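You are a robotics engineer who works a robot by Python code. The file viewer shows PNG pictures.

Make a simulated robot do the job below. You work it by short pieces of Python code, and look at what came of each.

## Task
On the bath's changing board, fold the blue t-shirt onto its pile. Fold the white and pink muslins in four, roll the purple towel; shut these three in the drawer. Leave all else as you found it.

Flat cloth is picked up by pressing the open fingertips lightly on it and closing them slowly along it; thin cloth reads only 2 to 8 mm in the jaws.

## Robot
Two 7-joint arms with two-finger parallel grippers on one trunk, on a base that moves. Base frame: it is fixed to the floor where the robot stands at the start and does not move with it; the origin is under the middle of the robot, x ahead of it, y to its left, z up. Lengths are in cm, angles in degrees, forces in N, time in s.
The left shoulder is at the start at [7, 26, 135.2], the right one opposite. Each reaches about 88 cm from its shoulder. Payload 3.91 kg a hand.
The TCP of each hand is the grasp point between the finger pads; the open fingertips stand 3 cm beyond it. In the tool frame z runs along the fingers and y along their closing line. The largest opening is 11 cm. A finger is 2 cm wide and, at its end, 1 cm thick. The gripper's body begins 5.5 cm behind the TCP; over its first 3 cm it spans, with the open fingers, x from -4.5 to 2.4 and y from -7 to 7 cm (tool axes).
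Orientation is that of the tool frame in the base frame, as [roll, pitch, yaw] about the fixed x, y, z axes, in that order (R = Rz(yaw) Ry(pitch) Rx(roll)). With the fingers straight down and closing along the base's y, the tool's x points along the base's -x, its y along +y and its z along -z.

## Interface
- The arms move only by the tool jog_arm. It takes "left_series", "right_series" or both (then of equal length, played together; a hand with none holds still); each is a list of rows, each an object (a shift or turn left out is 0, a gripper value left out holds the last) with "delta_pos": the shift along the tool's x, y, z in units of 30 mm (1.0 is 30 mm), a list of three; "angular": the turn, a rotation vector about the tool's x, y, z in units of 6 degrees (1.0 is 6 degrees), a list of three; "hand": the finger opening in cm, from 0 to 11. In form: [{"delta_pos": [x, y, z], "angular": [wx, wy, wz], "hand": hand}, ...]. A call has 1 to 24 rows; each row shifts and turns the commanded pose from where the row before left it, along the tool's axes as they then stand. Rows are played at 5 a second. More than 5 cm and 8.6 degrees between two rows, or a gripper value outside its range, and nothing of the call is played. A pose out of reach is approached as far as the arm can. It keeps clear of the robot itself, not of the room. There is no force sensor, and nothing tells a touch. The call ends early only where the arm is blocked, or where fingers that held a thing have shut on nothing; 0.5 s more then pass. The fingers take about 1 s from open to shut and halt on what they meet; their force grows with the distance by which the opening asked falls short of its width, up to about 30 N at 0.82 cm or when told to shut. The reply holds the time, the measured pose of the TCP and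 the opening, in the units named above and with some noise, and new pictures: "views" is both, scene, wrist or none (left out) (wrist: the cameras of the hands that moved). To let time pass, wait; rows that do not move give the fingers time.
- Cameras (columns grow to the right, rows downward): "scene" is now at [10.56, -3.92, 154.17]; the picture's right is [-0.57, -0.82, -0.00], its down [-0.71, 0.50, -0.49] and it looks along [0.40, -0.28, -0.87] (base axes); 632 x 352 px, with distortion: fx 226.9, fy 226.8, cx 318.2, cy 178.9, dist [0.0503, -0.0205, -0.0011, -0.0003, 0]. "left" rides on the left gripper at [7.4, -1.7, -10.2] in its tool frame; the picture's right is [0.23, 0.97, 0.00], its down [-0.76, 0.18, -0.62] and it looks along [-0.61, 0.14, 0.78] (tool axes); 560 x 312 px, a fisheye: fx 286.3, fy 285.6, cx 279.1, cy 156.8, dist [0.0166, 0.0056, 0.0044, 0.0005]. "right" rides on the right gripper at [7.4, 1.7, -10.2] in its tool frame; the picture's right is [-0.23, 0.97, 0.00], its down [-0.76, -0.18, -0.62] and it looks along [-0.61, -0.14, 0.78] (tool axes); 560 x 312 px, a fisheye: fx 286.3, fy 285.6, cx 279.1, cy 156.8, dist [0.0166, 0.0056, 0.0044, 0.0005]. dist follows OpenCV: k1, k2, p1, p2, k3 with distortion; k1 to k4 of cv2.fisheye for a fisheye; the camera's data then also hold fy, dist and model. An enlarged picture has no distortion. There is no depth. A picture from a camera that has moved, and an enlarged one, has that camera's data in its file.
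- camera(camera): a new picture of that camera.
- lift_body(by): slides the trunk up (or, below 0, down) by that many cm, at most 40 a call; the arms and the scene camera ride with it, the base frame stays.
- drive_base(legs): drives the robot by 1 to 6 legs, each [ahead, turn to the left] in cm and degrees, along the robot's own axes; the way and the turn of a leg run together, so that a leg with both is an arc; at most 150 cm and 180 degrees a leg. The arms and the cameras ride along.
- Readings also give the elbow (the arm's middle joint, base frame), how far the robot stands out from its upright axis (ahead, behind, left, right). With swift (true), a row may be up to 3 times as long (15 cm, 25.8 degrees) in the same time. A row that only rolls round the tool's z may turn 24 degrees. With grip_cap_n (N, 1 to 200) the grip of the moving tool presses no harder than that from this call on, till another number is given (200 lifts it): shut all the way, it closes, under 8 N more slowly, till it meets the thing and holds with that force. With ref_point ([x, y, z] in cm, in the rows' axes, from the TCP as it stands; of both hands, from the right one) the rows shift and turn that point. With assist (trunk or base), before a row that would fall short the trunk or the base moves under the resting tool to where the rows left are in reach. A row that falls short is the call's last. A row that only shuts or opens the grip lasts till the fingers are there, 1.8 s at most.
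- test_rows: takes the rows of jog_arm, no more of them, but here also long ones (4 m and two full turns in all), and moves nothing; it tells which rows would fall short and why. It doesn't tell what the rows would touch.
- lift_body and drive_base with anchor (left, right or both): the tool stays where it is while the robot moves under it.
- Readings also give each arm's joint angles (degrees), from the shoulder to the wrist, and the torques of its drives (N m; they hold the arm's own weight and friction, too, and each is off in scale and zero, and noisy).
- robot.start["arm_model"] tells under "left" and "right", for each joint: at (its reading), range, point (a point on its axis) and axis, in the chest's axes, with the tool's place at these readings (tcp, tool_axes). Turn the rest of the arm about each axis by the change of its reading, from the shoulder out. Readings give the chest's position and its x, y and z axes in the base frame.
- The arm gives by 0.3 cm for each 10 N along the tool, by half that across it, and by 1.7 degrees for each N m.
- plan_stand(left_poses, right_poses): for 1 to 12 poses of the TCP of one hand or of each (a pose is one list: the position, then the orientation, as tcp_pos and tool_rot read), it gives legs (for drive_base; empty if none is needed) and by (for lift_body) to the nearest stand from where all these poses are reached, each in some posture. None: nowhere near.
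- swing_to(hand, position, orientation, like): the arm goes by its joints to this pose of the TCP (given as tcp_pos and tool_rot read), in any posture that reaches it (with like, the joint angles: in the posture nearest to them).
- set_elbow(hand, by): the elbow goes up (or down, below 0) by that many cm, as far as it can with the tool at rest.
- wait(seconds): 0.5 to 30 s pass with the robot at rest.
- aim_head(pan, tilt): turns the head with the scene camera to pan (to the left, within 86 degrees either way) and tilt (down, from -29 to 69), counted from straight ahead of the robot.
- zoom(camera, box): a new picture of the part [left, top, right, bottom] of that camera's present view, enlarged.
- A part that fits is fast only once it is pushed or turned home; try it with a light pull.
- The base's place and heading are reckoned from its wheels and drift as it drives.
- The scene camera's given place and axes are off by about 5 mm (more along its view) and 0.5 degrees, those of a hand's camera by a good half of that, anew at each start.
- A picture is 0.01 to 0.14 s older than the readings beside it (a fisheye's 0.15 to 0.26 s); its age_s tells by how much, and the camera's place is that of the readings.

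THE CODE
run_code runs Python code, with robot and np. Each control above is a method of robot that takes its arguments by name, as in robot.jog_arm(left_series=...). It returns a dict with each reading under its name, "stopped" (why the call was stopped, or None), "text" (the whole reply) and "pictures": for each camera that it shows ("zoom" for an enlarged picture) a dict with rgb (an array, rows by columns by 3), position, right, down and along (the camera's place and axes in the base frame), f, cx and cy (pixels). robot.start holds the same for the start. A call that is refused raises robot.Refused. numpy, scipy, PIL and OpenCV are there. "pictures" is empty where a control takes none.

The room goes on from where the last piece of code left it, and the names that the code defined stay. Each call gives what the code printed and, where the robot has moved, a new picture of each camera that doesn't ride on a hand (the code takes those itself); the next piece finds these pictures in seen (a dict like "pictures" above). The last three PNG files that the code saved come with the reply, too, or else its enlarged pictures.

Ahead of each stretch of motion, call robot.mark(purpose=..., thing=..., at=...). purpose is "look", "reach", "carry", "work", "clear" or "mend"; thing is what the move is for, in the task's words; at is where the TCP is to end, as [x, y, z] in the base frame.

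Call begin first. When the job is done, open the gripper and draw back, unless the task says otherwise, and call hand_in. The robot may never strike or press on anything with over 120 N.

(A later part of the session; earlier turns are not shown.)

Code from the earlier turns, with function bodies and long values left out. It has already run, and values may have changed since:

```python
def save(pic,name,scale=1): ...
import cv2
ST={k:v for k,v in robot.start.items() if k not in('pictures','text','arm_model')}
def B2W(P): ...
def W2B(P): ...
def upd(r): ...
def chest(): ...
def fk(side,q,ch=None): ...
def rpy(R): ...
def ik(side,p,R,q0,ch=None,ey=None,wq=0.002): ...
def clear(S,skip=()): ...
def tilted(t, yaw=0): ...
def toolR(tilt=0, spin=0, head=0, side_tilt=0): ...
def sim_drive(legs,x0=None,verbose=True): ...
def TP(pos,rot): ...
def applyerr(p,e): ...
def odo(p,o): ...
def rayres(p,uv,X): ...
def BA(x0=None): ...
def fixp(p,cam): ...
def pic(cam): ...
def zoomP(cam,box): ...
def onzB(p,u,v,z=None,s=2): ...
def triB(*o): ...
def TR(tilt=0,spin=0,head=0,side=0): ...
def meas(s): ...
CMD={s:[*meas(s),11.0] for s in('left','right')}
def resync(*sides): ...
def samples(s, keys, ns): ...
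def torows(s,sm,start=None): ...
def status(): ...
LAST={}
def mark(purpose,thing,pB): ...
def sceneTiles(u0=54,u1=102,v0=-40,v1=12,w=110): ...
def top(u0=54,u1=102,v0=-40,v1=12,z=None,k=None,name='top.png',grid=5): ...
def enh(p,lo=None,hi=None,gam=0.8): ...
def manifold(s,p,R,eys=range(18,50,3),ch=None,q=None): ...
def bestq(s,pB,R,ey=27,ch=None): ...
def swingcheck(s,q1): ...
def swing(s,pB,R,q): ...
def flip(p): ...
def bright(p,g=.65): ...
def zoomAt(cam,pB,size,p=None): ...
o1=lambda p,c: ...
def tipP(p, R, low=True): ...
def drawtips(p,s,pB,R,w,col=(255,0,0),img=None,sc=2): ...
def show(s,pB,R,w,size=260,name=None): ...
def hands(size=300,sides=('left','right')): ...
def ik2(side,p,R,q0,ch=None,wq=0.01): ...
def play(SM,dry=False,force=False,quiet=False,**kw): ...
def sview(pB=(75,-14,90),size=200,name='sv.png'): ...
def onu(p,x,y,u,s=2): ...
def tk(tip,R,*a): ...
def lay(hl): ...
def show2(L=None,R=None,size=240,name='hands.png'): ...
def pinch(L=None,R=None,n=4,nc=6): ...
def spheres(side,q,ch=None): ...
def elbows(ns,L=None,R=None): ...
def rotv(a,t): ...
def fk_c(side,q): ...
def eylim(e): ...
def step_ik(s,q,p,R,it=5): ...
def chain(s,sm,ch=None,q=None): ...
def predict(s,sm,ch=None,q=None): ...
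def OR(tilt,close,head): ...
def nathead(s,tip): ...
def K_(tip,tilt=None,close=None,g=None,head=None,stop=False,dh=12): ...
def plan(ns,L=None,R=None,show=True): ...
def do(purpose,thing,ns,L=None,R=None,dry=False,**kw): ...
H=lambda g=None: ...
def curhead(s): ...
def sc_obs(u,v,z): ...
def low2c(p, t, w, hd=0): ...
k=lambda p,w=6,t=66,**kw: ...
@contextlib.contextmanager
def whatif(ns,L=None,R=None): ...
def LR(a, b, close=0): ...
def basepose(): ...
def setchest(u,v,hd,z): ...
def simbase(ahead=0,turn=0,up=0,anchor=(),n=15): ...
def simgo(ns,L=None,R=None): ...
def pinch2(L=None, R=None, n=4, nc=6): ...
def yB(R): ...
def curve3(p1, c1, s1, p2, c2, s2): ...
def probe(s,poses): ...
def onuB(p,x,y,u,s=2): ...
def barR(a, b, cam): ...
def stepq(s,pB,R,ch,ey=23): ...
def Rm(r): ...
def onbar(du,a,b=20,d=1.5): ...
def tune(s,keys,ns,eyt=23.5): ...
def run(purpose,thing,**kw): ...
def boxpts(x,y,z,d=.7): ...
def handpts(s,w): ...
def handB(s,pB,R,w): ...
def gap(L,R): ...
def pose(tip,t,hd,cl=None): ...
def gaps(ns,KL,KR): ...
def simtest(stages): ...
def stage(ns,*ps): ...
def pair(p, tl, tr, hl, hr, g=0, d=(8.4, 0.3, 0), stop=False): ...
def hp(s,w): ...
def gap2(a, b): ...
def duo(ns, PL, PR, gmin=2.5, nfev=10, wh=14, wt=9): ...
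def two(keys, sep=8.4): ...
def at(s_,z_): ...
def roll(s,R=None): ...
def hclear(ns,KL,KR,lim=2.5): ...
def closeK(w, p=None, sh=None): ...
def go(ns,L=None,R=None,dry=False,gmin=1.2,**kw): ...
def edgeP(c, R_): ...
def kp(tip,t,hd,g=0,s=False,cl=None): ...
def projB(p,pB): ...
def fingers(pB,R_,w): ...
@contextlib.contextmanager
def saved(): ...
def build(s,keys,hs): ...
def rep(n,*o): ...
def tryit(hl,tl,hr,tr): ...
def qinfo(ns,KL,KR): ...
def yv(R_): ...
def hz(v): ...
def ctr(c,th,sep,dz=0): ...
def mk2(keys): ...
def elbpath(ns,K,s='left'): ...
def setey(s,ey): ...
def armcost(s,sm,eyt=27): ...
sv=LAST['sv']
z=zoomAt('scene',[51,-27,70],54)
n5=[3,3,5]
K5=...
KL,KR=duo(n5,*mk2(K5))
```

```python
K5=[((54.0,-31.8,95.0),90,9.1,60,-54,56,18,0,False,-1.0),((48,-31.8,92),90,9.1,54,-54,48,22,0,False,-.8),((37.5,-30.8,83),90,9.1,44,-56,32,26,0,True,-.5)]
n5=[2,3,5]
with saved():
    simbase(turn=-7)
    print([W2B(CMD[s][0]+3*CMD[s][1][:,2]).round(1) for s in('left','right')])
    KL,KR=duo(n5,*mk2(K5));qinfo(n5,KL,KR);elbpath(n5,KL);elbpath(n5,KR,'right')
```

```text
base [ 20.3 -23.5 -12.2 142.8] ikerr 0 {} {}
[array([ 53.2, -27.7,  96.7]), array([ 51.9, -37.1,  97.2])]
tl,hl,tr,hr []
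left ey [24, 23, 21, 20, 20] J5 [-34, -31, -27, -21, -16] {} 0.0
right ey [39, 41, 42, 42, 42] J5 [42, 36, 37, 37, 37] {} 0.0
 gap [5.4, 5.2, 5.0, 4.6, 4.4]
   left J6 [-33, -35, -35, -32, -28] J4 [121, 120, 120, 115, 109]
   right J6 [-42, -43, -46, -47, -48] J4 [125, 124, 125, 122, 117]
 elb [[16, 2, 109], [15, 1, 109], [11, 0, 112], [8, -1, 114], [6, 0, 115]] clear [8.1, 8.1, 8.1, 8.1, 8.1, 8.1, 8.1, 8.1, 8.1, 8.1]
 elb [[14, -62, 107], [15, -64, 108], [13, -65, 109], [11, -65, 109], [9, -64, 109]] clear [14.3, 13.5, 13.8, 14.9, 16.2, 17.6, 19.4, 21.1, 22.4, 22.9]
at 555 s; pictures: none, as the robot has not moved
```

```python
n5=[3,3,5]
K5=[((54.2,-31.8,95.2),90,9.1,61,-58,56,17,0,False,-1.0),((48,-31.8,92),90,9.1,55,-59,48,19,0,False,-.8),((37.5,-30.8,83),90,9.1,45,-62,31,25,0,True,-.5)]
KL,KR=duo(n5,*mk2(K5));hclear(n5,KL,KR,3)
mark('work','pink muslin',KR[-1][0])
go(n5,L=KL,R=KR,quiet=True)
top(32,60,-46,-10,z=68.5)
hands(310)
```

```text
tl,hl,tr,hr []
left ey [25, 26, 25, 24, 23, 23] J5 [-36, -41, -38, -33, -27, -24] {} 0.0
right ey [39, 40, 41, 41, 41, 41] J5 [46, 46, 47, 48, 46, 44] {} 0.01
 gap [5.9, 5.9, 5.7, 5.5, 5.2]
 hand clear {}
L [ 36.44 -24.48  85.47] err [-0.07 -0.1  -0.04] 0.3 w 0.28 q [-42, -4, -16, 106, -24, -32, -32] elb [  6.   1. 113.] {}
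R [ 36.03 -36.04  86.25] err [-0.07 -0.04 -0.04] 0.3 w 0.18 q [-23, 28, -67, 116, 44, -46, -5] elb [ 11. -64. 110.] {}
  t 557.5 chest [ 20.4  -23.46 142.85]
at 558 s; pictures: scene, top.png, hands.png
```

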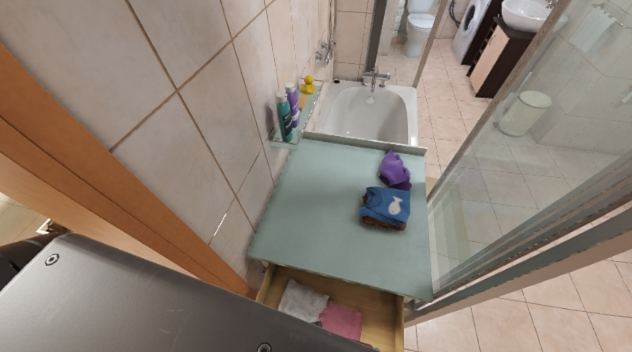

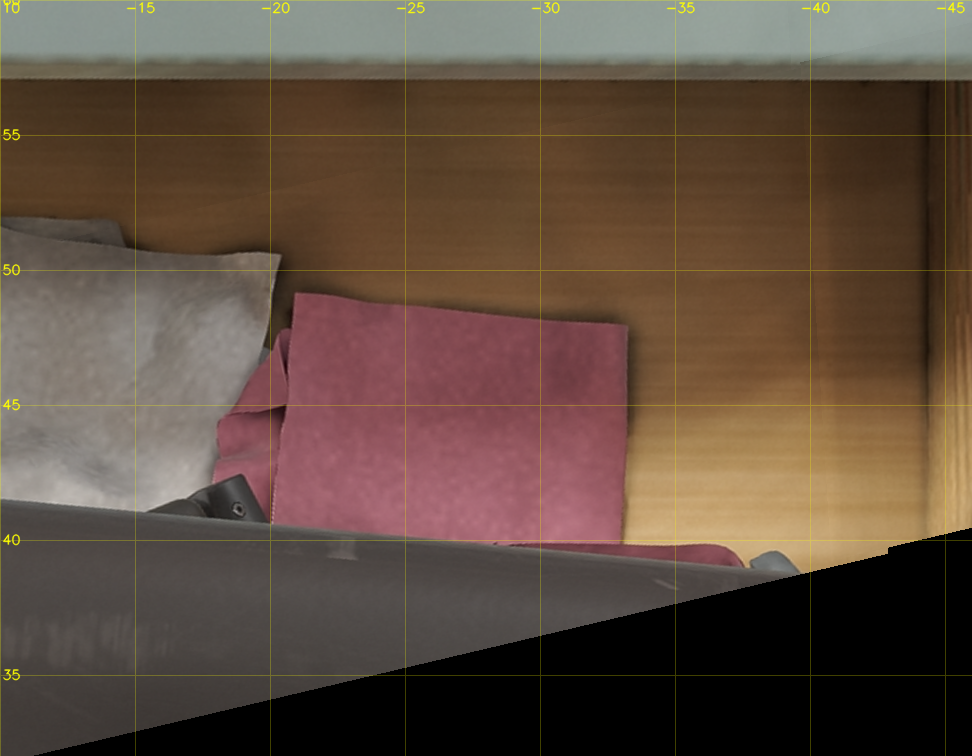

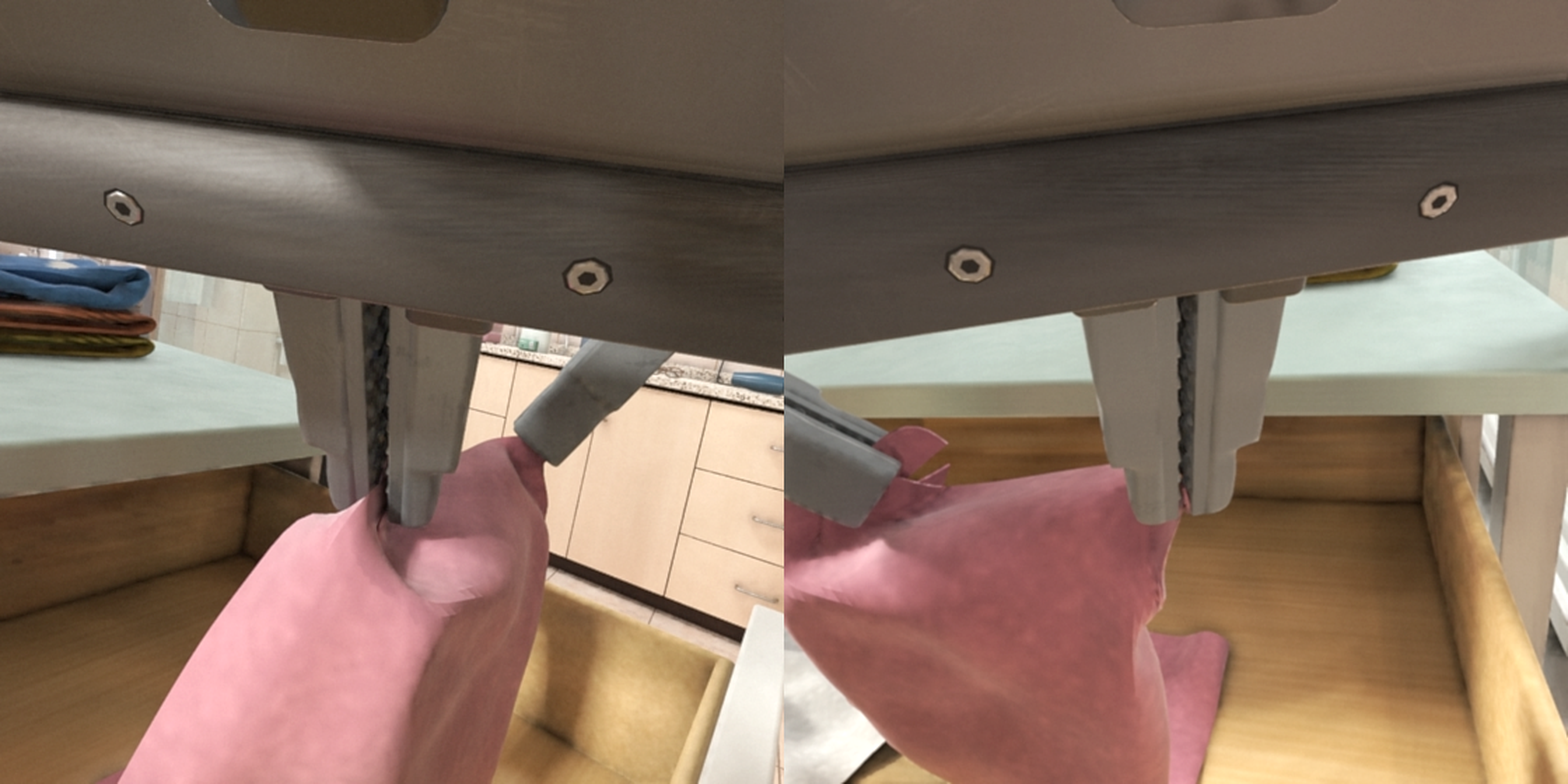

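```python
n6=[2,2,2,3]
K6=[((35.8,-29.6,80),90,9.1,42,-60,28,28,0,False,-.3),((39.5,-28.6,77.8),88,9.1,40,-56,27,30,0,False,0),((43.3,-28,74.5),85,9.0,39,-52,25,33,0,False,0),((45.4,-27.8,70.6),82,9.0,38,-50,24,35,0,True,0)]
KL,KR=duo(n6,*mk2(K6));hclear(n6,KL,KR,3.5);qinfo(n6,KL,KR)
go(n6,L=KL,R=KR,dry=True)
```

```text
tl,hl,tr,hr []
left ey [23, 22, 21, 20, 20] J5 [-22, -19, -17, -15, -14] {'dfront': (2.2, 15)} 0.01
right ey [41, 40, 38, 37, 35] J5 [42, 36, 23, 12, 9] {'dfront': (2.5, 15)} 0.0
 gap [4.7, 3.8, 3.0, 2.4]
 hand clear {('left', 'dfront'): (1.2, 8), ('right', 'dfront'): (2.3, 8)}
   left J6 [-31, -31, -31, -28, -25] J4 [105, 101, 95, 86, 80]
   right J6 [-46, -47, -49, -47, -44] J4 [114, 108, 101, 92, 86]
rows 9 max step 2.7 cm 2.3 deg
  left q [-26, -8, -10, 80, -14, -25, -33] ikerr 0.01 dq 4 maxJ5 22 elb [ 16.  -3. 108.] {'dfront': (2.2, 15)}
  right q [-7, 19, -61, 86, 9, -44, 16] ikerr 0.00 dq 7 maxJ5 42 elb [ 21. -59. 106.] {'dfront': (2.5, 15)}
  test: every row is in reach
at 558 s; pictures: scene
```

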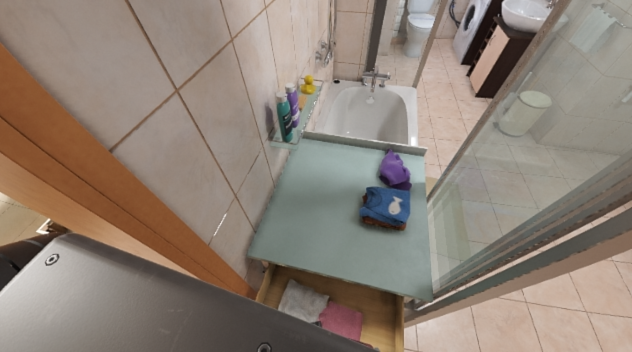

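```python
K6=[((35.8,-29.6,80),90,9.1,43,-64,28,27,0,False,-.3),((39.5,-28.6,77.8),88,9.1,41,-63,27,28,0,False,0),((43.3,-28,74.5),85,9.0,39,-62,25,30,0,False,0),((45.4,-27.8,70.6),82,9.0,37,-62,24,32,0,True,0)]
KL,KR=duo(n6,*mk2(K6));hclear(n6,KL,KR,3.5)
mark('work','pink muslin',KR[-1][0])
go(n6,L=KL,R=KR,quiet=True)
top(32,60,-46,-10,z=69)
hands(310)
```

```text
tl,hl,tr,hr []
left ey [23, 24, 24, 23, 23] J5 [-24, -24, -24, -23, -22] {} 0.01
right ey [40, 39, 38, 36, 35] J5 [43, 37, 25, 16, 12] {'dfront': (2.4, 15)} 0.0
 gap [5.2, 4.8, 4.1, 3.7]
 hand clear {('left', 'dfront'): (3.1, 5), ('right', 'dfront'): (2.3, 8)}
L [ 45.13 -21.83  73.59] err [-0.05 -0.08  0.05] 0.6 w 0.28 q [-22, -3, -13, 80, -22, -30, -32] elb [ 18.   0. 107.] {}
R [ 43.75 -32.93  73.64] err [ 0.01 -0.03 -0.07] 0.5 w 0.16 q [-9, 17, -59, 86, 11, -44, 15] elb [ 20. -58. 106.] {'dfront': (2.3, 15)}
  t 560.2 chest [ 20.4  -23.47 142.81]
at 560 s; pictures: scene, top.png, hands.png
```

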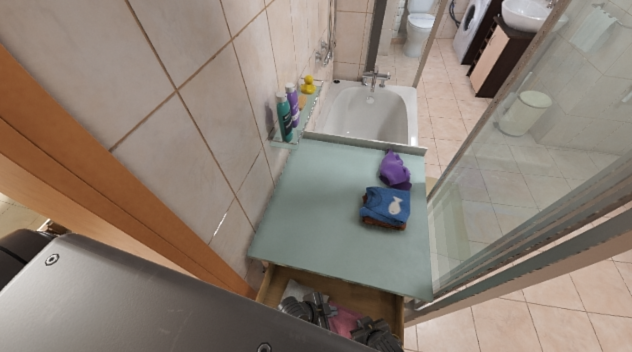

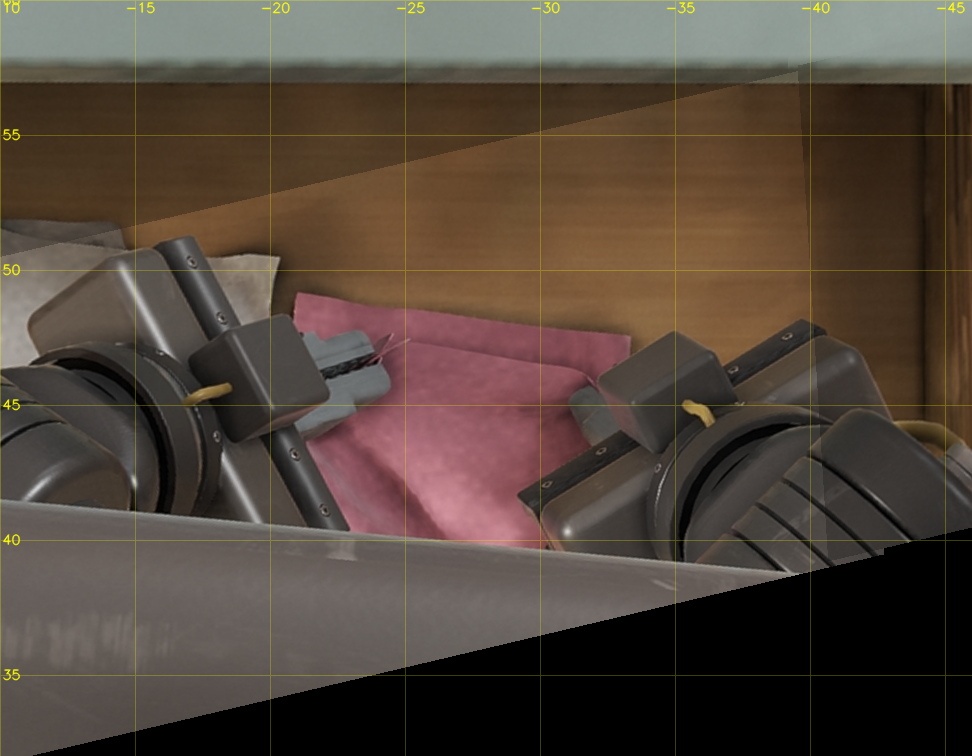

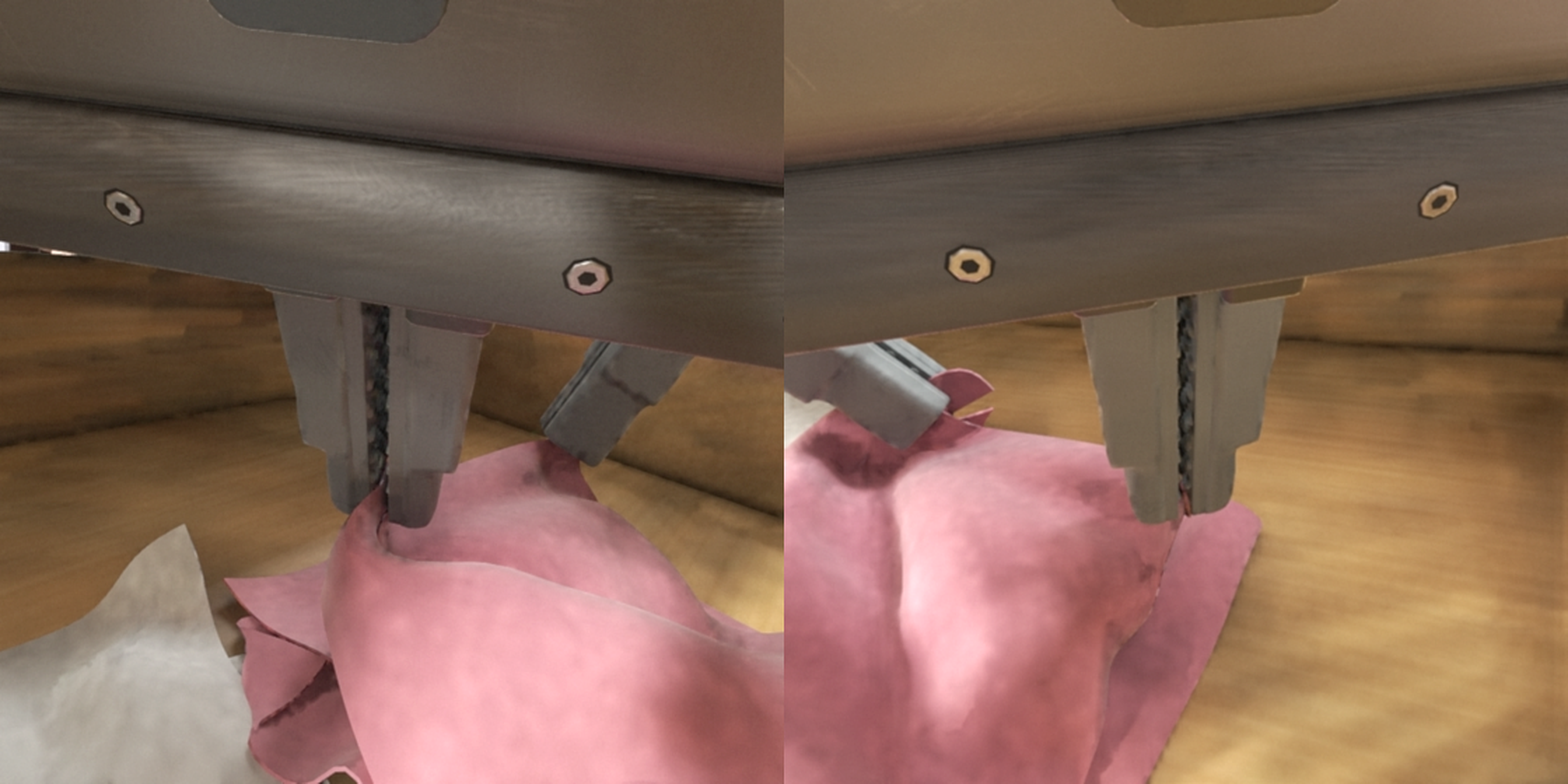

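```python
KL=[kp([46.4,-23.6,70.0],37,-62,0),kp([46.5,-23.3,70.0],37,-62,2.2,s=True),kp([45.7,-21.5,75],38,-58,2.5),kp([47,-14,88],44,-42,2.5,s=True)]
KR=[kp([45.1,-32.7,70.0],24,32,0),kp([45.0,-32.9,70.0],24,32,2.2,s=True),kp([44.5,-33.8,75],26,30,2.5),kp([48,-39,88],42,16,2.5,s=True)]
ns=[1,2,2,5]
print(gaps(ns,KL,KR));hclear(ns,KL,KR,3);elbows(ns,KL,KR)
mark('clear','pink muslin',KR[-1][0])
r=go(ns,L=KL,R=KR,quiet=True)
top(32,60,-46,4,z=69)
a=zoomAt('left',[43,-26,68.5],230);b=zoomAt('right',[43,-27,68.5],230)
save(np.hstack([bright(a['rgb']),bright(b['rgb'])]),'a.png')
```

```text
[4.0, 4.9, 8.4, 14.1, 17.2]
 hand clear {('right', 'dfront'): (1.7, 0)}
left ey [23, 23, 24, 25, 26] J5 [-22, -22, -24, -27, -29] {} 0.0
right ey [35, 35, 38, 40, 41] J5 [10, 10, 16, 28, 40] {'dfront': (2.0, 15)} 0.01
L [ 45.47 -12.59  90.81] err [0.02 0.01 0.03] 0.3 w 2.37 q [-41, 0, -2, 122, -29, -39, -8] elb [  7.   4. 112.] {}
R [ 46.04 -39.62  90.73] err [-0.03 -0.06 -0.1 ] 0.1 w 2.37 q [-19, 28, -58, 121, 40, -44, 0] elb [ 14. -65. 110.] {}
  t 562.8 chest [ 20.41 -23.46 142.8 ]
at 563 s; pictures: scene, top.png, a.png
```

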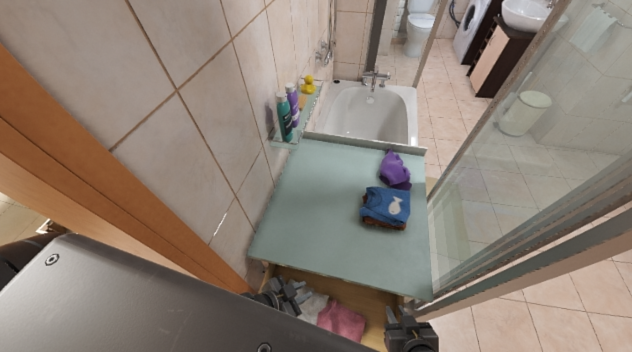

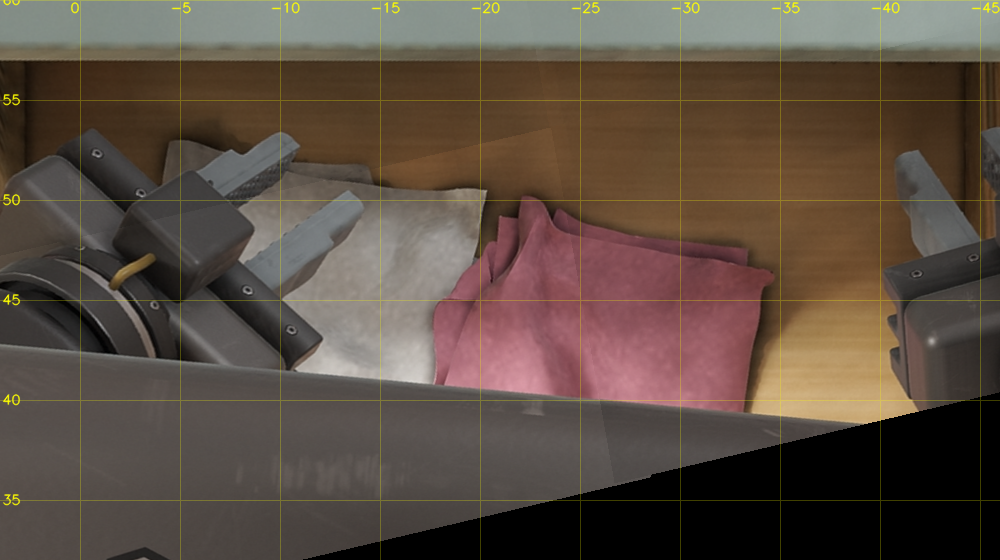

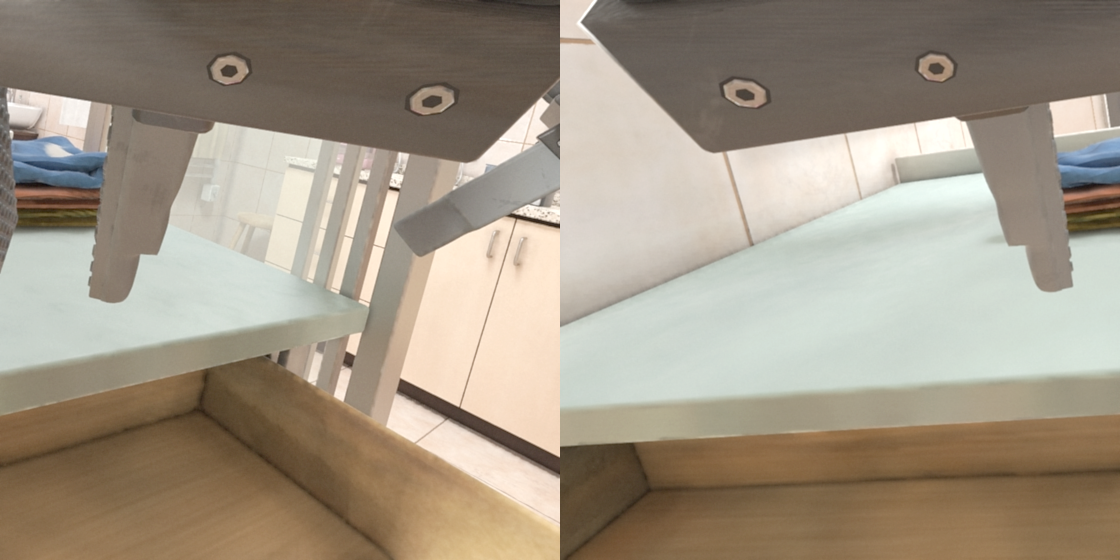

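```python
z=zoomAt('scene',[45,-26,69],60);save(cv2.resize(bright(z['rgb'],.7),None,fx=2,fy=2,interpolation=cv2.INTER_CUBIC),'a.png')
z=zoomAt('scene',[106,-40,82],72);LAST['sv']=z;save(cv2.resize(bright(z['rgb'],.7),None,fx=2,fy=2,interpolation=cv2.INTER_CUBIC),'b.png')
z=zoomAt('right',[100,-40,85],100);LAST['right']=z;z2=zoomAt('left',[100,-40,85],100);LAST['left']=z2
save(np.hstack([bright(z2['rgb'],.7),bright(z['rgb'],.7)]),'c.png')
```

```text
at 563 s; pictures: a.png, b.png, c.png
```

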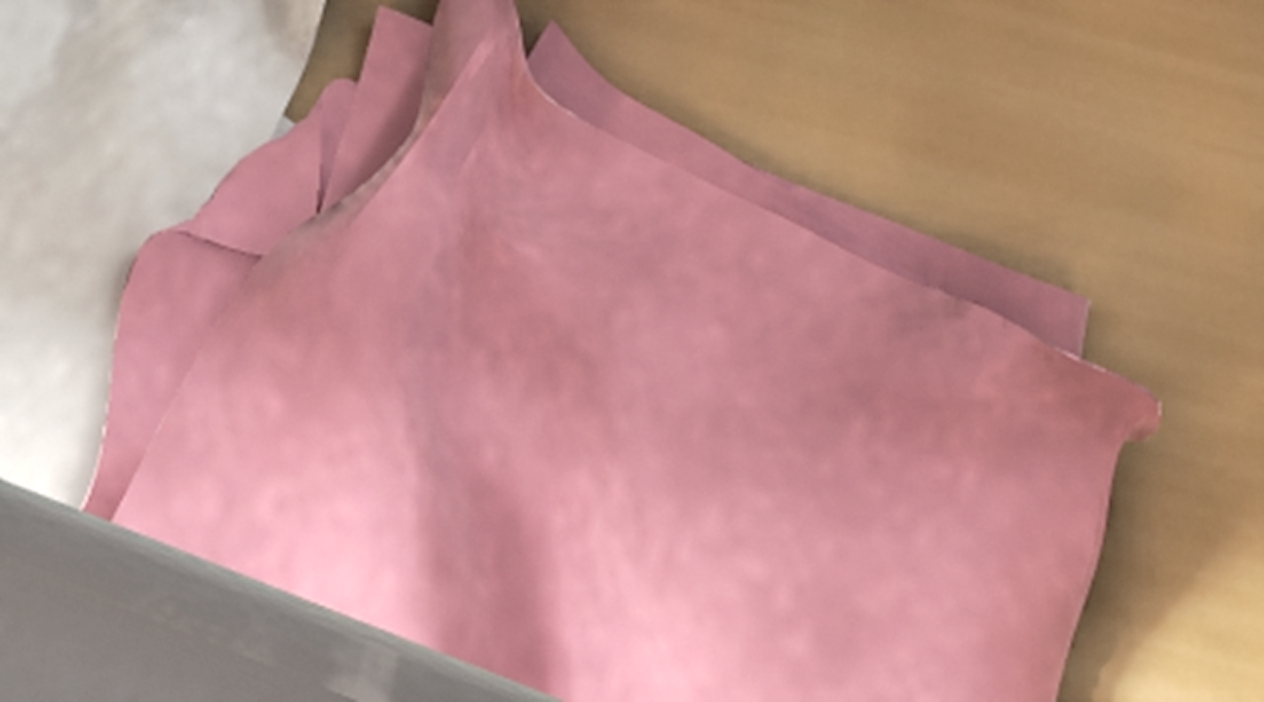

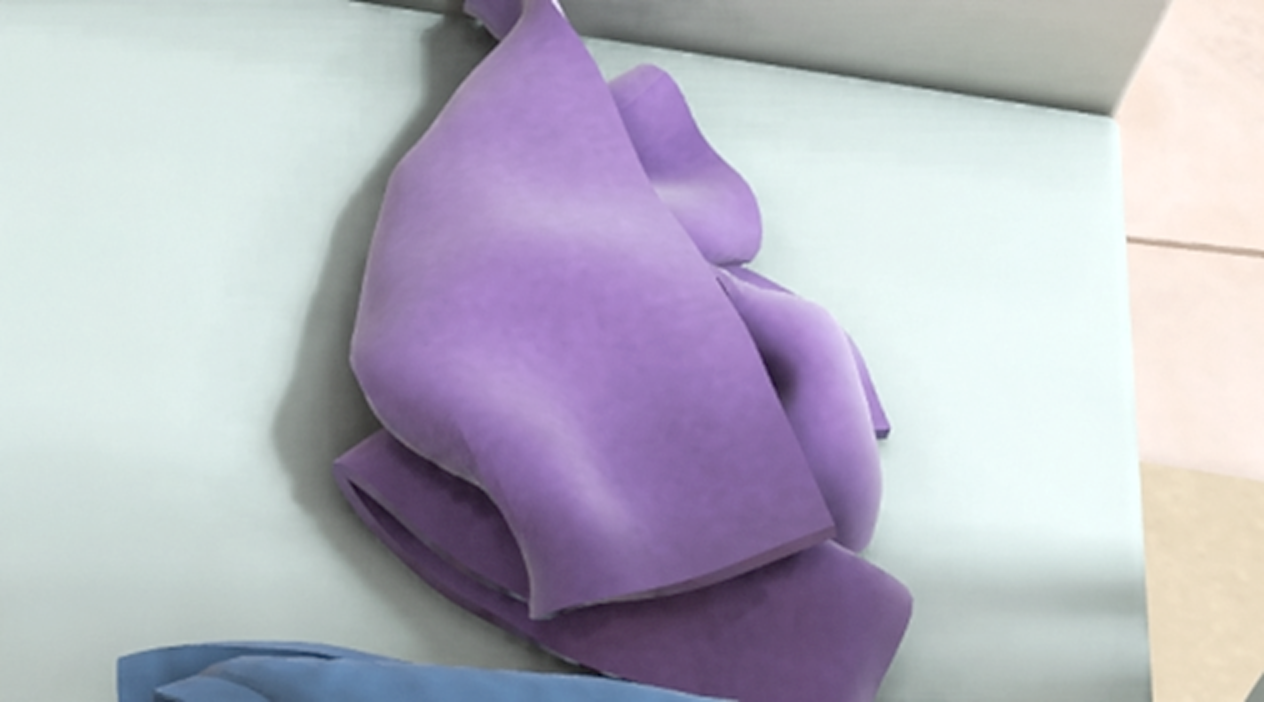

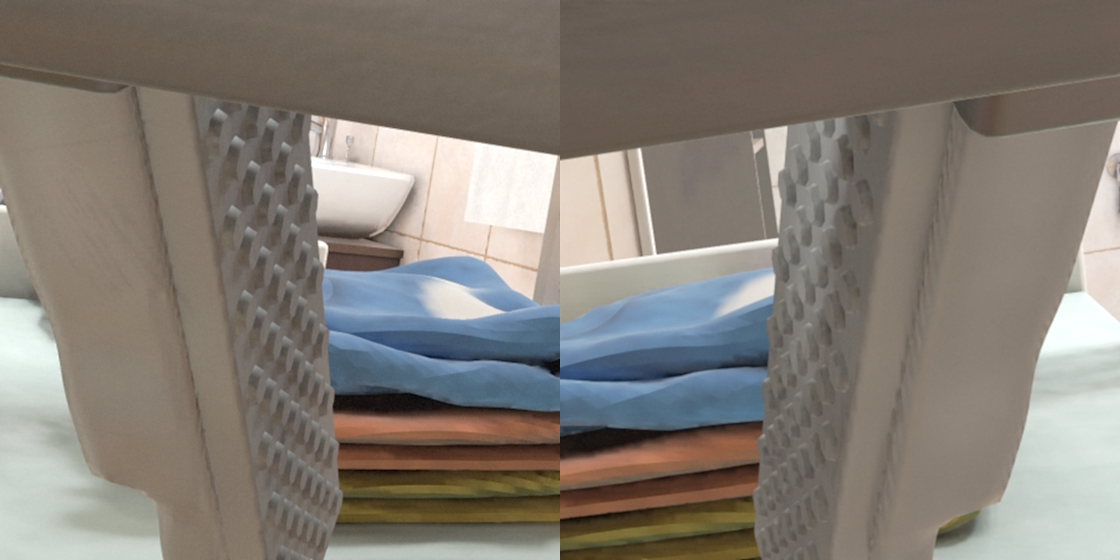

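```python
sv=LAST['sv']
for p1,zz_ in(((833,533),85.1),((535,615),84),((545,0),84),((880,435),80.2),((335,465),81.5),((910,595),81)): print(onzB(sv,*p1,zz_,2).round(1))
u0,v0,h0_=basepose()
for hd in(12,18):
  for z in(142.7,135,128):
    with saved():
        setchest(u0,v0,hd,z);row=[]
        for t,cl,hh in((34,12,12),(22,100,10),(22,-80,10),(28,55,10)):
            p,R_=pose([99.5,-43,84],t,hh,cl);q,e=bestq('right',p,R_,ey=24)
            c={k:v[0] for k,v in clear(spheres('right',q)[:-2]).items() if v[0]<4}
            row.append((t,cl,round(float(e),1),int(q[3]),int(q[6]),c))
        print(hd,z,row)
```

```text
[ 98.4 -44.   85.1]
[ 95.2 -37.3  84. ]
[116.5 -36.7  84. ]
[106.1 -46.6  80.2]
[100.9 -32.6  81.5]
[100.3 -47.   81. ]
12 142.7 [(34, 12, 0.0, 31, -31, {'glass': 3.3, 'pile': 1.4}), (22, 100, 1.1, 10, -100, {'post': 2.4, 'glass': 0.2, 'pile': 2.4}), (22, -80, 1.1, 10, 79, {'post': 2.4, 'glass': 2.2, 'pile': 2.4}), (28, 55, 0.0, 19, -65, {'post': 2.9, 'glass': 2.6, 'pile': 2.1})]
12 135 [(34, 12, 0.0, 55, -30, {'glass': 3.3, 'pile': 1.4}), (22, 100, 0.0, 41, -119, {'glass': 0.2, 'pile': 1.8}), (22, -80, 0.0, 41, 60, {'pile': 1.8}), (28, 55, 0.0, 50, -75, {'glass': 2.6, 'pile': 2.1})]
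12 128 [(34, 12, 0.0, 68, -28, {'glass': 3.2, 'pile': 1.4}), (22, 100, 0.0, 55, -120, {'glass': 0.2, 'pile': 1.8}), (22, -80, 0.0, 55, 58, {'pile': 1.8}), (28, 55, 0.0, 62, -76, {'glass': 2.6, 'pile': 2.1})]
18 142.7 [(34, 12, 0.0, 44, -43, {'glass': 3.3, 'pile': 1.4}), (22, 100, 0.0, 27, -121, {'glass': 0.2, 'pile': 1.8}), (22, -80, 0.0, 27, 57, {'pile': 1.8}), (28, 55, 0.0, 38, -83, {'glass': 2.6, 'pile': 2.1})]
18 135 [(34, 12, 0.0, 64, -38, {'glass': 3.3, 'pile': 1.4}), (22, 100, 0.0, 51, -132, {'glass': 0.2, 'pile': 1.8}), (22, -80, 0.0, 51, 47, {'pile': 1.8}), (28, 55, 0.0, 58, -86, {'glass': 2.6, 'pile': 2.1})]
18 128 [(34, 12, 0.0, 75, -38, {'glass': 3.3, 'pile': 1.4}), (22, 100, 0.0, 62, -135, {'glass': 0.2, 'pile': 1.8}), (22, -80, 0.0, 62, 44, {'pile': 1.8}), (28, 55, 0.0, 69, -86, {'glass': 2.6, 'pile': 2.1})]
at 563 s; pictures: none, as the robot has not moved
```

```python
with saved():
    simbase(turn=24)
    print([(W2B(CMD[s][0]+3*CMD[s][1][:,2]).round(1),round(curhead(s))) for s in('left','right')])
    ns=[7,7]
    _,KR=plan(ns,None,[K_([72,-35,99],52,None,3),K_([96,-42.5,91],36,-10,4.4,head=10,stop=True)])
    elbpath(ns,KR,'right');qinfo(ns,None,KR);hclear(ns,None,KR,4)
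    with whatif(ns,None,KR):
        K2=[kp([99.6,-43.5,83.7],34,10,4.4,cl=-15)];elbows([3],None,K2);hclear([3],None,K2,4);qinfo([3],None,K2)
```

```text
base [ 20.3 -23.5  18.8 142.8] ikerr 0 {} {}
[(array([40.8, -4. , 88.7]), -18), (array([ 51.9, -26.5,  88.5]), 40)]
 tilts [48]
R heads [-5, 10]
right ey [40, 34, 26, 22, 30, 28, 28] J5 [45, 62, 79, 79, 59, 8, -5] {} 0.01
 elb [[30, -63, 109], [28, -57, 107], [29, -48, 105], [33, -43, 105], [40, -48, 105], [44, -45, 106], [51, -43, 108]] clear [12.9, 13.3, 13.3, 13.3, 13.3, 13.3, 13.3, 12.6, 8.0, 5.7, 6.2, 6.2, 5.8, 5.7]
   right J6 [-46, -48, -48, -51, -65, -66, -62] J4 [122, 127, 129, 125, 114, 97, 78]
 hand clear {('right', 'glass'): (3.1, 13)}
right ey [30, 32] J5 [-5, -4] {'glass': (2.8, 14), 'pile': (1.8, 15)} 0.0
 hand clear {('right', 'glass'): (2.1, 2), ('right', 'pile'): (1.6, 2)}
   right J6 [-57, -44] J4 [67, 45]
at 563 s; pictures: none, as the robot has not moved
```

```python
mark('reach','purple towel',[97,-43,90])
r=upd(robot.drive_base(legs=[[0,24]]));print(r['stopped'],basepose());resync()
p1,R1_=pose([82,-39,98],44,10,0)
q1,e=bestq('right',p1,R1_,ey=26);print(e);swingcheck('right',q1)
with saved():
    ST['right_joint angles']=q1.tolist();CMD['right'][0],CMD['right'][1]=B2W(p1),R1_
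    K2=[kp([95.5,-42.3,91],36,10,4.4,cl=-12,s=True)];elbows([5],None,K2);elbpath([5],K2,'right')
```

```text
None (np.float64(20.398472088423986), np.float64(-23.543847104026725), np.float64(18.7))
0.0013884024903383324
right q [ -1.  -1.  14. 115.  -9. -70.  15.] elb [ 38. -45. 105.] {} path [[50.0, -28.0, 91.0], [59.0, -27.0, 93.0], [67.0, -28.0, 96.0], [74.0, -31.0, 99.0], [78.0, -35.0, 100.0], [80.0, -39.0, 101.0]]
right ey [26, 28, 30] J5 [-11, -10, -9] {} 0.01
 elb [[40, -45, 105], [47, -44, 107], [52, -44, 109]] clear [6.2, 5.7, 5.5, 4.7, 4.5]
at 565 s; pictures: scene
```

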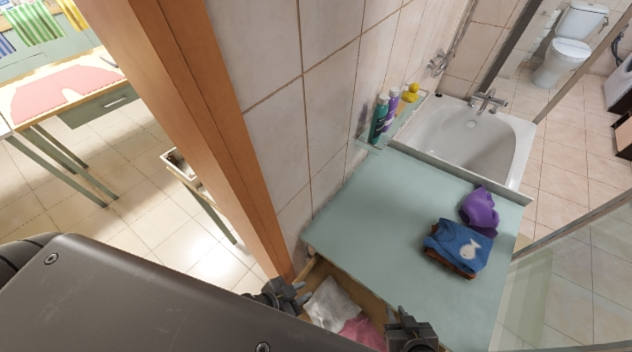

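```python
p2,R2_=pose([95.5,-42.3,91.5],36,10,-12)
q2,e=bestq('right',p2,R2_,ey=28);print(e);swingcheck('right',q2)
q0=np.array(ST['right_joint angles'])
for t in np.linspace(0,1,11):
    q=q0+(q2-q0)*t;c=clear(spheres('right',q));print(round(t,1),c['pile'],c['post'],c['glass'],c['board'])
```

```text
0.002083774891364629
right q [ 21.   2.  24.  77.  -6. -63.  12.] elb [ 52. -43. 109.] {'post': (2.3, 7, np.float64(0.6)), 'glass': (3.1, 7, np.float64(0.7)), 'pile': (1.2, 16, np.float64(0.4))} path [[50.0, -28.0, 91.0], [65.0, -29.0, 91.0], [77.0, -33.0, 93.0], [86.0, -38.0, 95.0], [91.0, -42.0, 95.0], [94.0, -43.0, 94.0]]
0.0 (19.1, 17) (12.7, 1) (16.0, 1) (8.4, 17)
0.1 (12.1, 17) (11.9, 7) (15.0, 8) (7.8, 16)
0.2 (5.7, 17) (8.8, 7) (11.6, 8) (7.9, 16)
0.3 (2.1, 17) (6.0, 7) (8.8, 8) (8.6, 16)
0.4 (1.2, 16) (3.8, 7) (6.7, 8) (9.5, 16)
0.5 (2.3, 16) (2.5, 7) (4.7, 7) (10.6, 16)
0.6 (3.4, 16) (2.3, 7) (3.4, 7) (11.7, 16)
0.7 (4.2, 16) (2.6, 5) (3.1, 7) (12.5, 16)
0.8 (4.7, 16) (2.9, 5) (3.6, 7) (12.7, 17)
0.9 (4.7, 17) (4.0, 5) (4.3, 17) (11.8, 17)
1.0 (3.7, 17) (5.7, 5) (3.9, 14) (10.7, 17)
at 565 s; pictures: none, as the robot has not moved
```

```python
r=upd(robot.aim_head(pan=-16,tilt=52))
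swing('right',p1,R1_,q1)
RRg=OR(36,-12,10)
K2=[kp([95.8,-42.5,90.5],36,10,4.4,cl=-12,s=True)]
elbpath([5],K2,'right')
go([5],R=K2,quiet=True)
hands(280,('right',))
sview((100,-42,85),80)
```

```text
L [38.88 -3.44 90.78] err [0.01 0.   0.  ] 0.1 w 2.37 q [-41, 0, -2, 122, -29, -39, -8] elb [ -3.  -4. 112.] {}
R [ 79.93 -39.37 100.76] err [-0.02 -0.01 -0.01] 0.2 w 2.37 q [-1, -1, 14, 115, -8, -70, 14] elb [ 38. -45. 105.] {}
  t 568.5 chest [ 20.41 -23.47 142.82]
 elb [[40, -44, 105], [47, -44, 107], [52, -44, 109]] clear [6.3, 5.7, 5.5, 4.7, 4.5]
L [38.88 -3.45 90.78] err [ 0.   -0.01  0.  ] 0.1 w 2.37 q [-41, 0, -2, 122, -29, -39, -8] elb [ -3.  -4. 112.] {}
R [ 94.05 -42.89  93.44] err [-0.01 -0.09  0.02] 0.2 w 4.37 q [21, 4, 22, 75, -9, -60, 17] elb [ 52. -44. 109.] {}
  t 570.0 chest [ 20.4  -23.47 142.82]
at 570 s; pictures: scene, hands.png, sv.png
```

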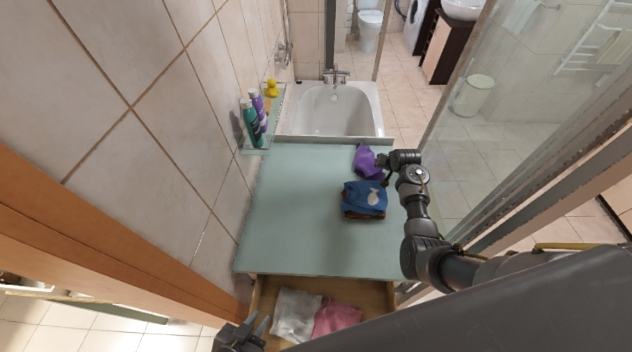

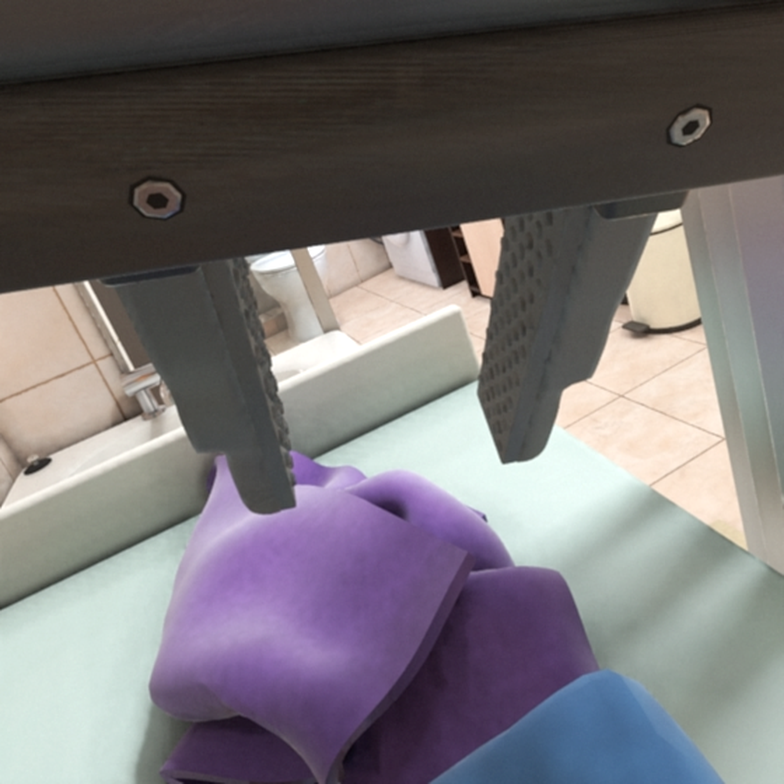

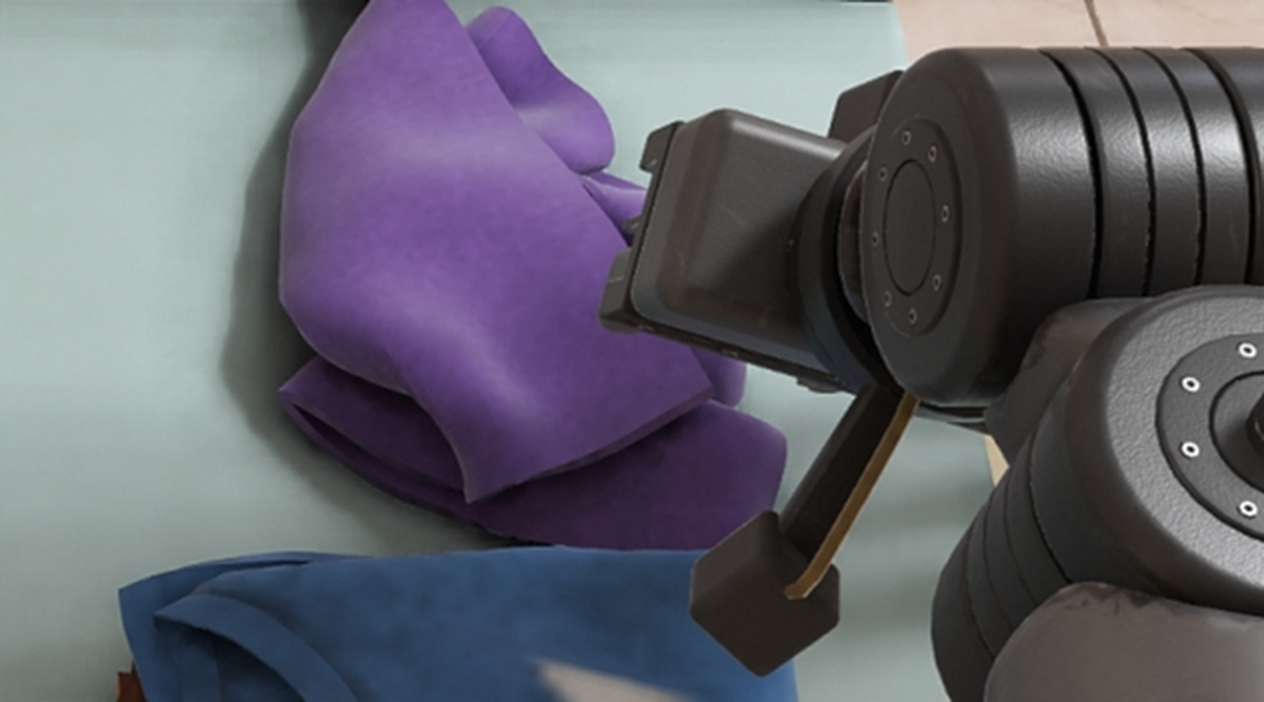

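```python
sv,ra=LAST['sv'],LAST['right']
print(triB((sv,710,388,2),(ra,468,552,1.4)),triB((sv,712,398,2),(ra,474,560,1.4)),triB((sv,587,176,2),(ra,346,490,1.4)),triB((sv,786,440,2),(ra,562,575,1.4)))
RRg=OR(36,-20,10)
gR=edgeP([99.2,-43.3,84.3],RRg)
print(fingers(gR,RRg,4.4))
show2(None,(gR,RRg,4.4),240)
```

```text
(array([ 98.4 , -43.79,  85.37]), array([0.01, 0.01])) (array([ 98.17, -43.83,  85.22]), array([0.02, 0.02])) (array([108.13, -41.64,  83.47]), array([0.01, 0.01])) (array([100.04, -46.93,  81.26]), array([0.03, 0.03]))
[[99.75, -41.27, 84.95], [98.65, -45.33, 83.65]]
at 570 s; pictures: hands.png
```

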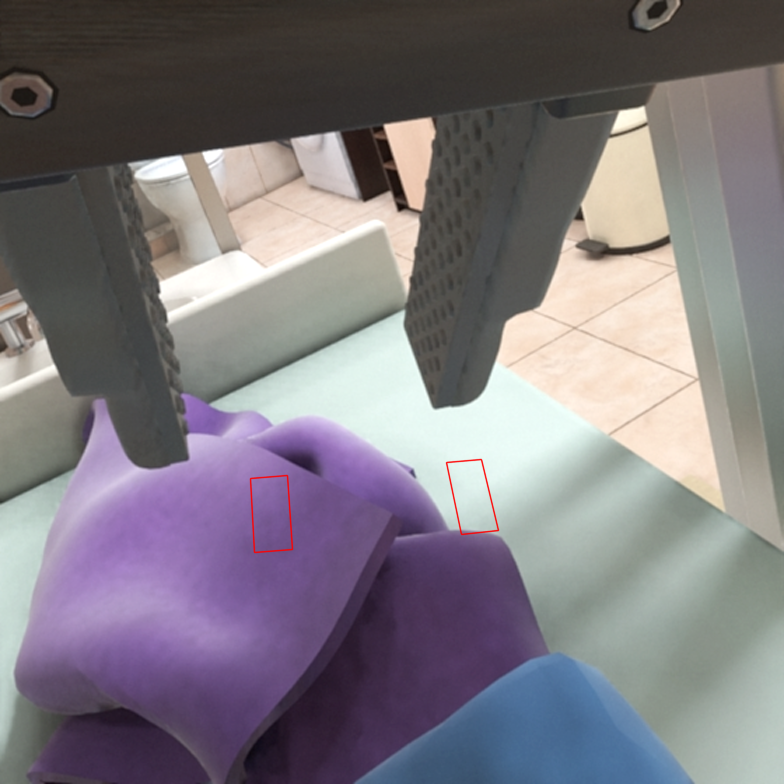

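```python
for t,cl,hh in((26,52,4),(26,45,0),(30,45,4)):
    RRg=OR(t,cl,hh);ax=W2B(RRg[:,2]);gR=np.array([99.1,-42.5,85.2])-1.4*ax
    K2=[(gR-2.8*ax+[0,0,.6],RRg,6.2),(gR,RRg,6.2,'s')];ns=[6,2]
    print(t,cl,hh,fingers(gR,RRg,6.2));hclear(ns,None,K2,4);elbpath(ns,K2,'right');go(ns,R=K2,dry=True)
RRg=OR(26,48,2);ax=W2B(RRg[:,2]);gR=np.array([99.1,-42.5,85.2])-1.4*ax
show2(None,(gR,RRg,6.2),260)
```

```text
26 52 4 [[97.1, -41.23, 82.49], [101.52, -45.08, 84.51]]
 hand clear {('right', 'glass'): (3.2, 1), ('right', 'pile'): (0.4, 7)}
 elb [[53, -46, 109], [56, -49, 111], [59, -50, 114], [61, -49, 115]] clear [3.3, 1.6, -0.0, -0.9, -0.7, -0.5, 0.3, 1.2]
rows 8 max step 2.0 cm 15.0 deg
  right q [39, 18, -9, 33, -17, -43, -18] ikerr 0.00 dq 9 maxJ5 24 elb [ 63. -48. 117.] {'post': (-0.9, 5), 'glass': (-2.1, 5), 'pile': (1.7, 13)}
  test: every row is in reach
26 45 0 [[97.26, -40.94, 82.52], [101.2, -45.33, 84.44]]
 hand clear {('right', 'glass'): (3.3, 0), ('right', 'pile'): (0.6, 7)}
 elb [[53, -45, 109], [56, -48, 111], [59, -50, 113], [61, -49, 115]] clear [3.4, 1.8, 0.4, -0.5, -0.3, -0.1, 0.7, 1.6]
rows 8 max step 2.0 cm 13.6 deg
  right q [39, 17, -9, 33, -14, -45, -13] ikerr 0.00 dq 9 maxJ5 20 elb [ 62. -48. 116.] {'post': (-0.5, 5), 'glass': (-1.6, 5), 'pile': (1.8, 13)}
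  test: every row is in reach
30 45 4 [[97.43, -40.86, 82.46], [101.27, -45.29, 84.49]]
 hand clear {('right', 'glass'): (3.2, 0), ('right', 'pile'): (0.2, 7)}
 elb [[53, -45, 109], [55, -49, 110], [57, -51, 112], [60, -49, 114]] clear [3.3, 1.7, 0.1, -1.1, -1.5, -1.0, 0.0, 0.8]
rows 8 max step 2.0 cm 13.4 deg
  right q [35, 17, -7, 38, -14, -42, -13] ikerr 0.00 dq 8 maxJ5 19 elb [ 61. -49. 115.] {'post': (-1.5, 5), 'glass': (-2.3, 5), 'pile': (1.5, 13)}
  test: every row is in reach
at 570 s; pictures: scene, hands.png
```

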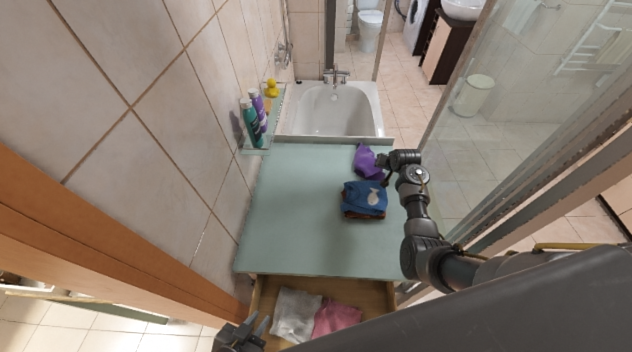

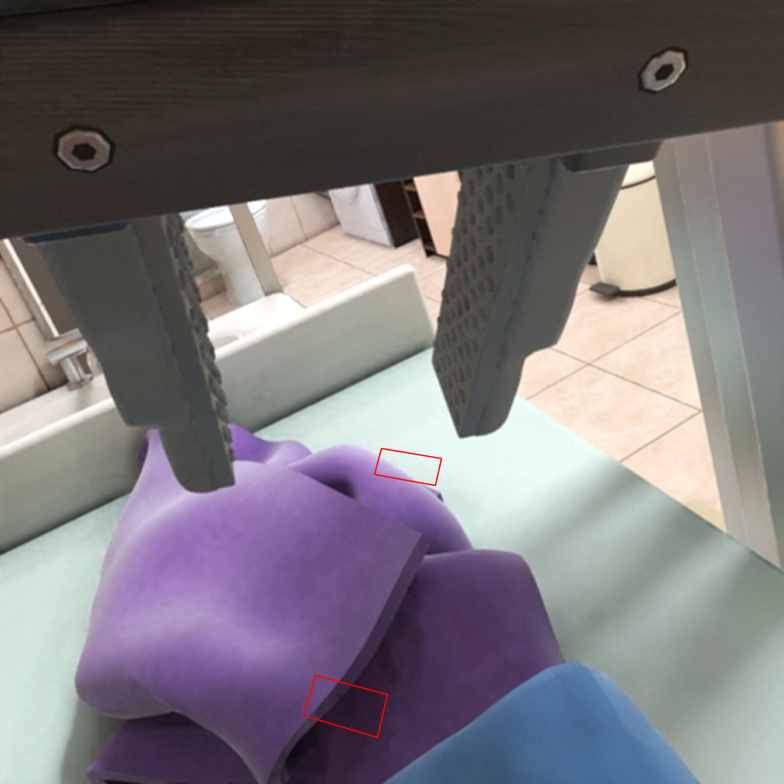

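```python
RRg=OR(26,48,2);ax=W2B(RRg[:,2]);gR=np.array([99.0,-42.6,85.3])-1.4*ax
pre=gR-3.2*ax+[0,0,.8]
q2,e=bestq('right',pre,RRg,ey=27);print(e);swingcheck('right',q2)
with saved():
    ST['right_joint angles']=q2.tolist();CMD['right'][0],CMD['right'][1]=B2W(pre),RRg
    K2=[(gR-1.8*ax+[0,0,.3],RRg,6.2),(gR,RRg,6.2,'s')];ns=[2,2]
    elbows(ns,None,K2);elbpath(ns,K2,'right');qinfo(ns,None,K2);hclear(ns,None,K2,4)
P=hp('right',6.2)[0];P=W2B(B2W(gR)+P@RRg.T);m=(P[:,0]<93.5);i=np.argmin(P[m,2]);print(P[m][i])
```

```text
0.0058062539876322615
right q [ 33.   3.  22.  54.  14. -59. -66.] elb [ 58. -41. 113.] {'glass': (3.6, 14, np.float64(0.0)), 'pile': (-0.4, 16, np.float64(1.0))} path [[94.0, -43.0, 93.0], [95.0, -43.0, 93.0], [96.0, -43.0, 92.0], [96.0, -43.0, 91.0], [97.0, -43.0, 91.0], [97.0, -43.0, 90.0]]
right ey [29, 30] J5 [14, 12] {'pile': (1.9, 13)} 0.0
 elb [[59, -41, 113], [61, -42, 115]] clear [6.1, 5.9, 5.6, 5.3]
   right J6 [-57, -50] J4 [51, 40]
 hand clear {('right', 'glass'): (3.8, 0), ('right', 'pile'): (0.4, 2)}
[ 92.92 -40.13  87.64]
at 570 s; pictures: none, as the robot has not moved
```

```python
swing('right',pre,RRg,q2)
show2(None,(gR,RRg,6.2),280)
sview((98,-42,85),80)
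```

```text
L [38.87 -3.44 90.78] err [0. 0. 0.] 0.1 w 2.37 q [-41, 0, -2, 122, -29, -39, -8] elb [ -3.  -4. 112.] {}
R [ 96.99 -42.73  90.23] err [ 0.01 -0.06 -0.  ] 0.2 w 4.37 q [33, 3, 21, 54, 13, -59, -64] elb [ 58. -42. 113.] {}
  t 572.0 chest [ 20.4  -23.47 142.82]
at 572 s; pictures: scene, hands.png, sv.png
```

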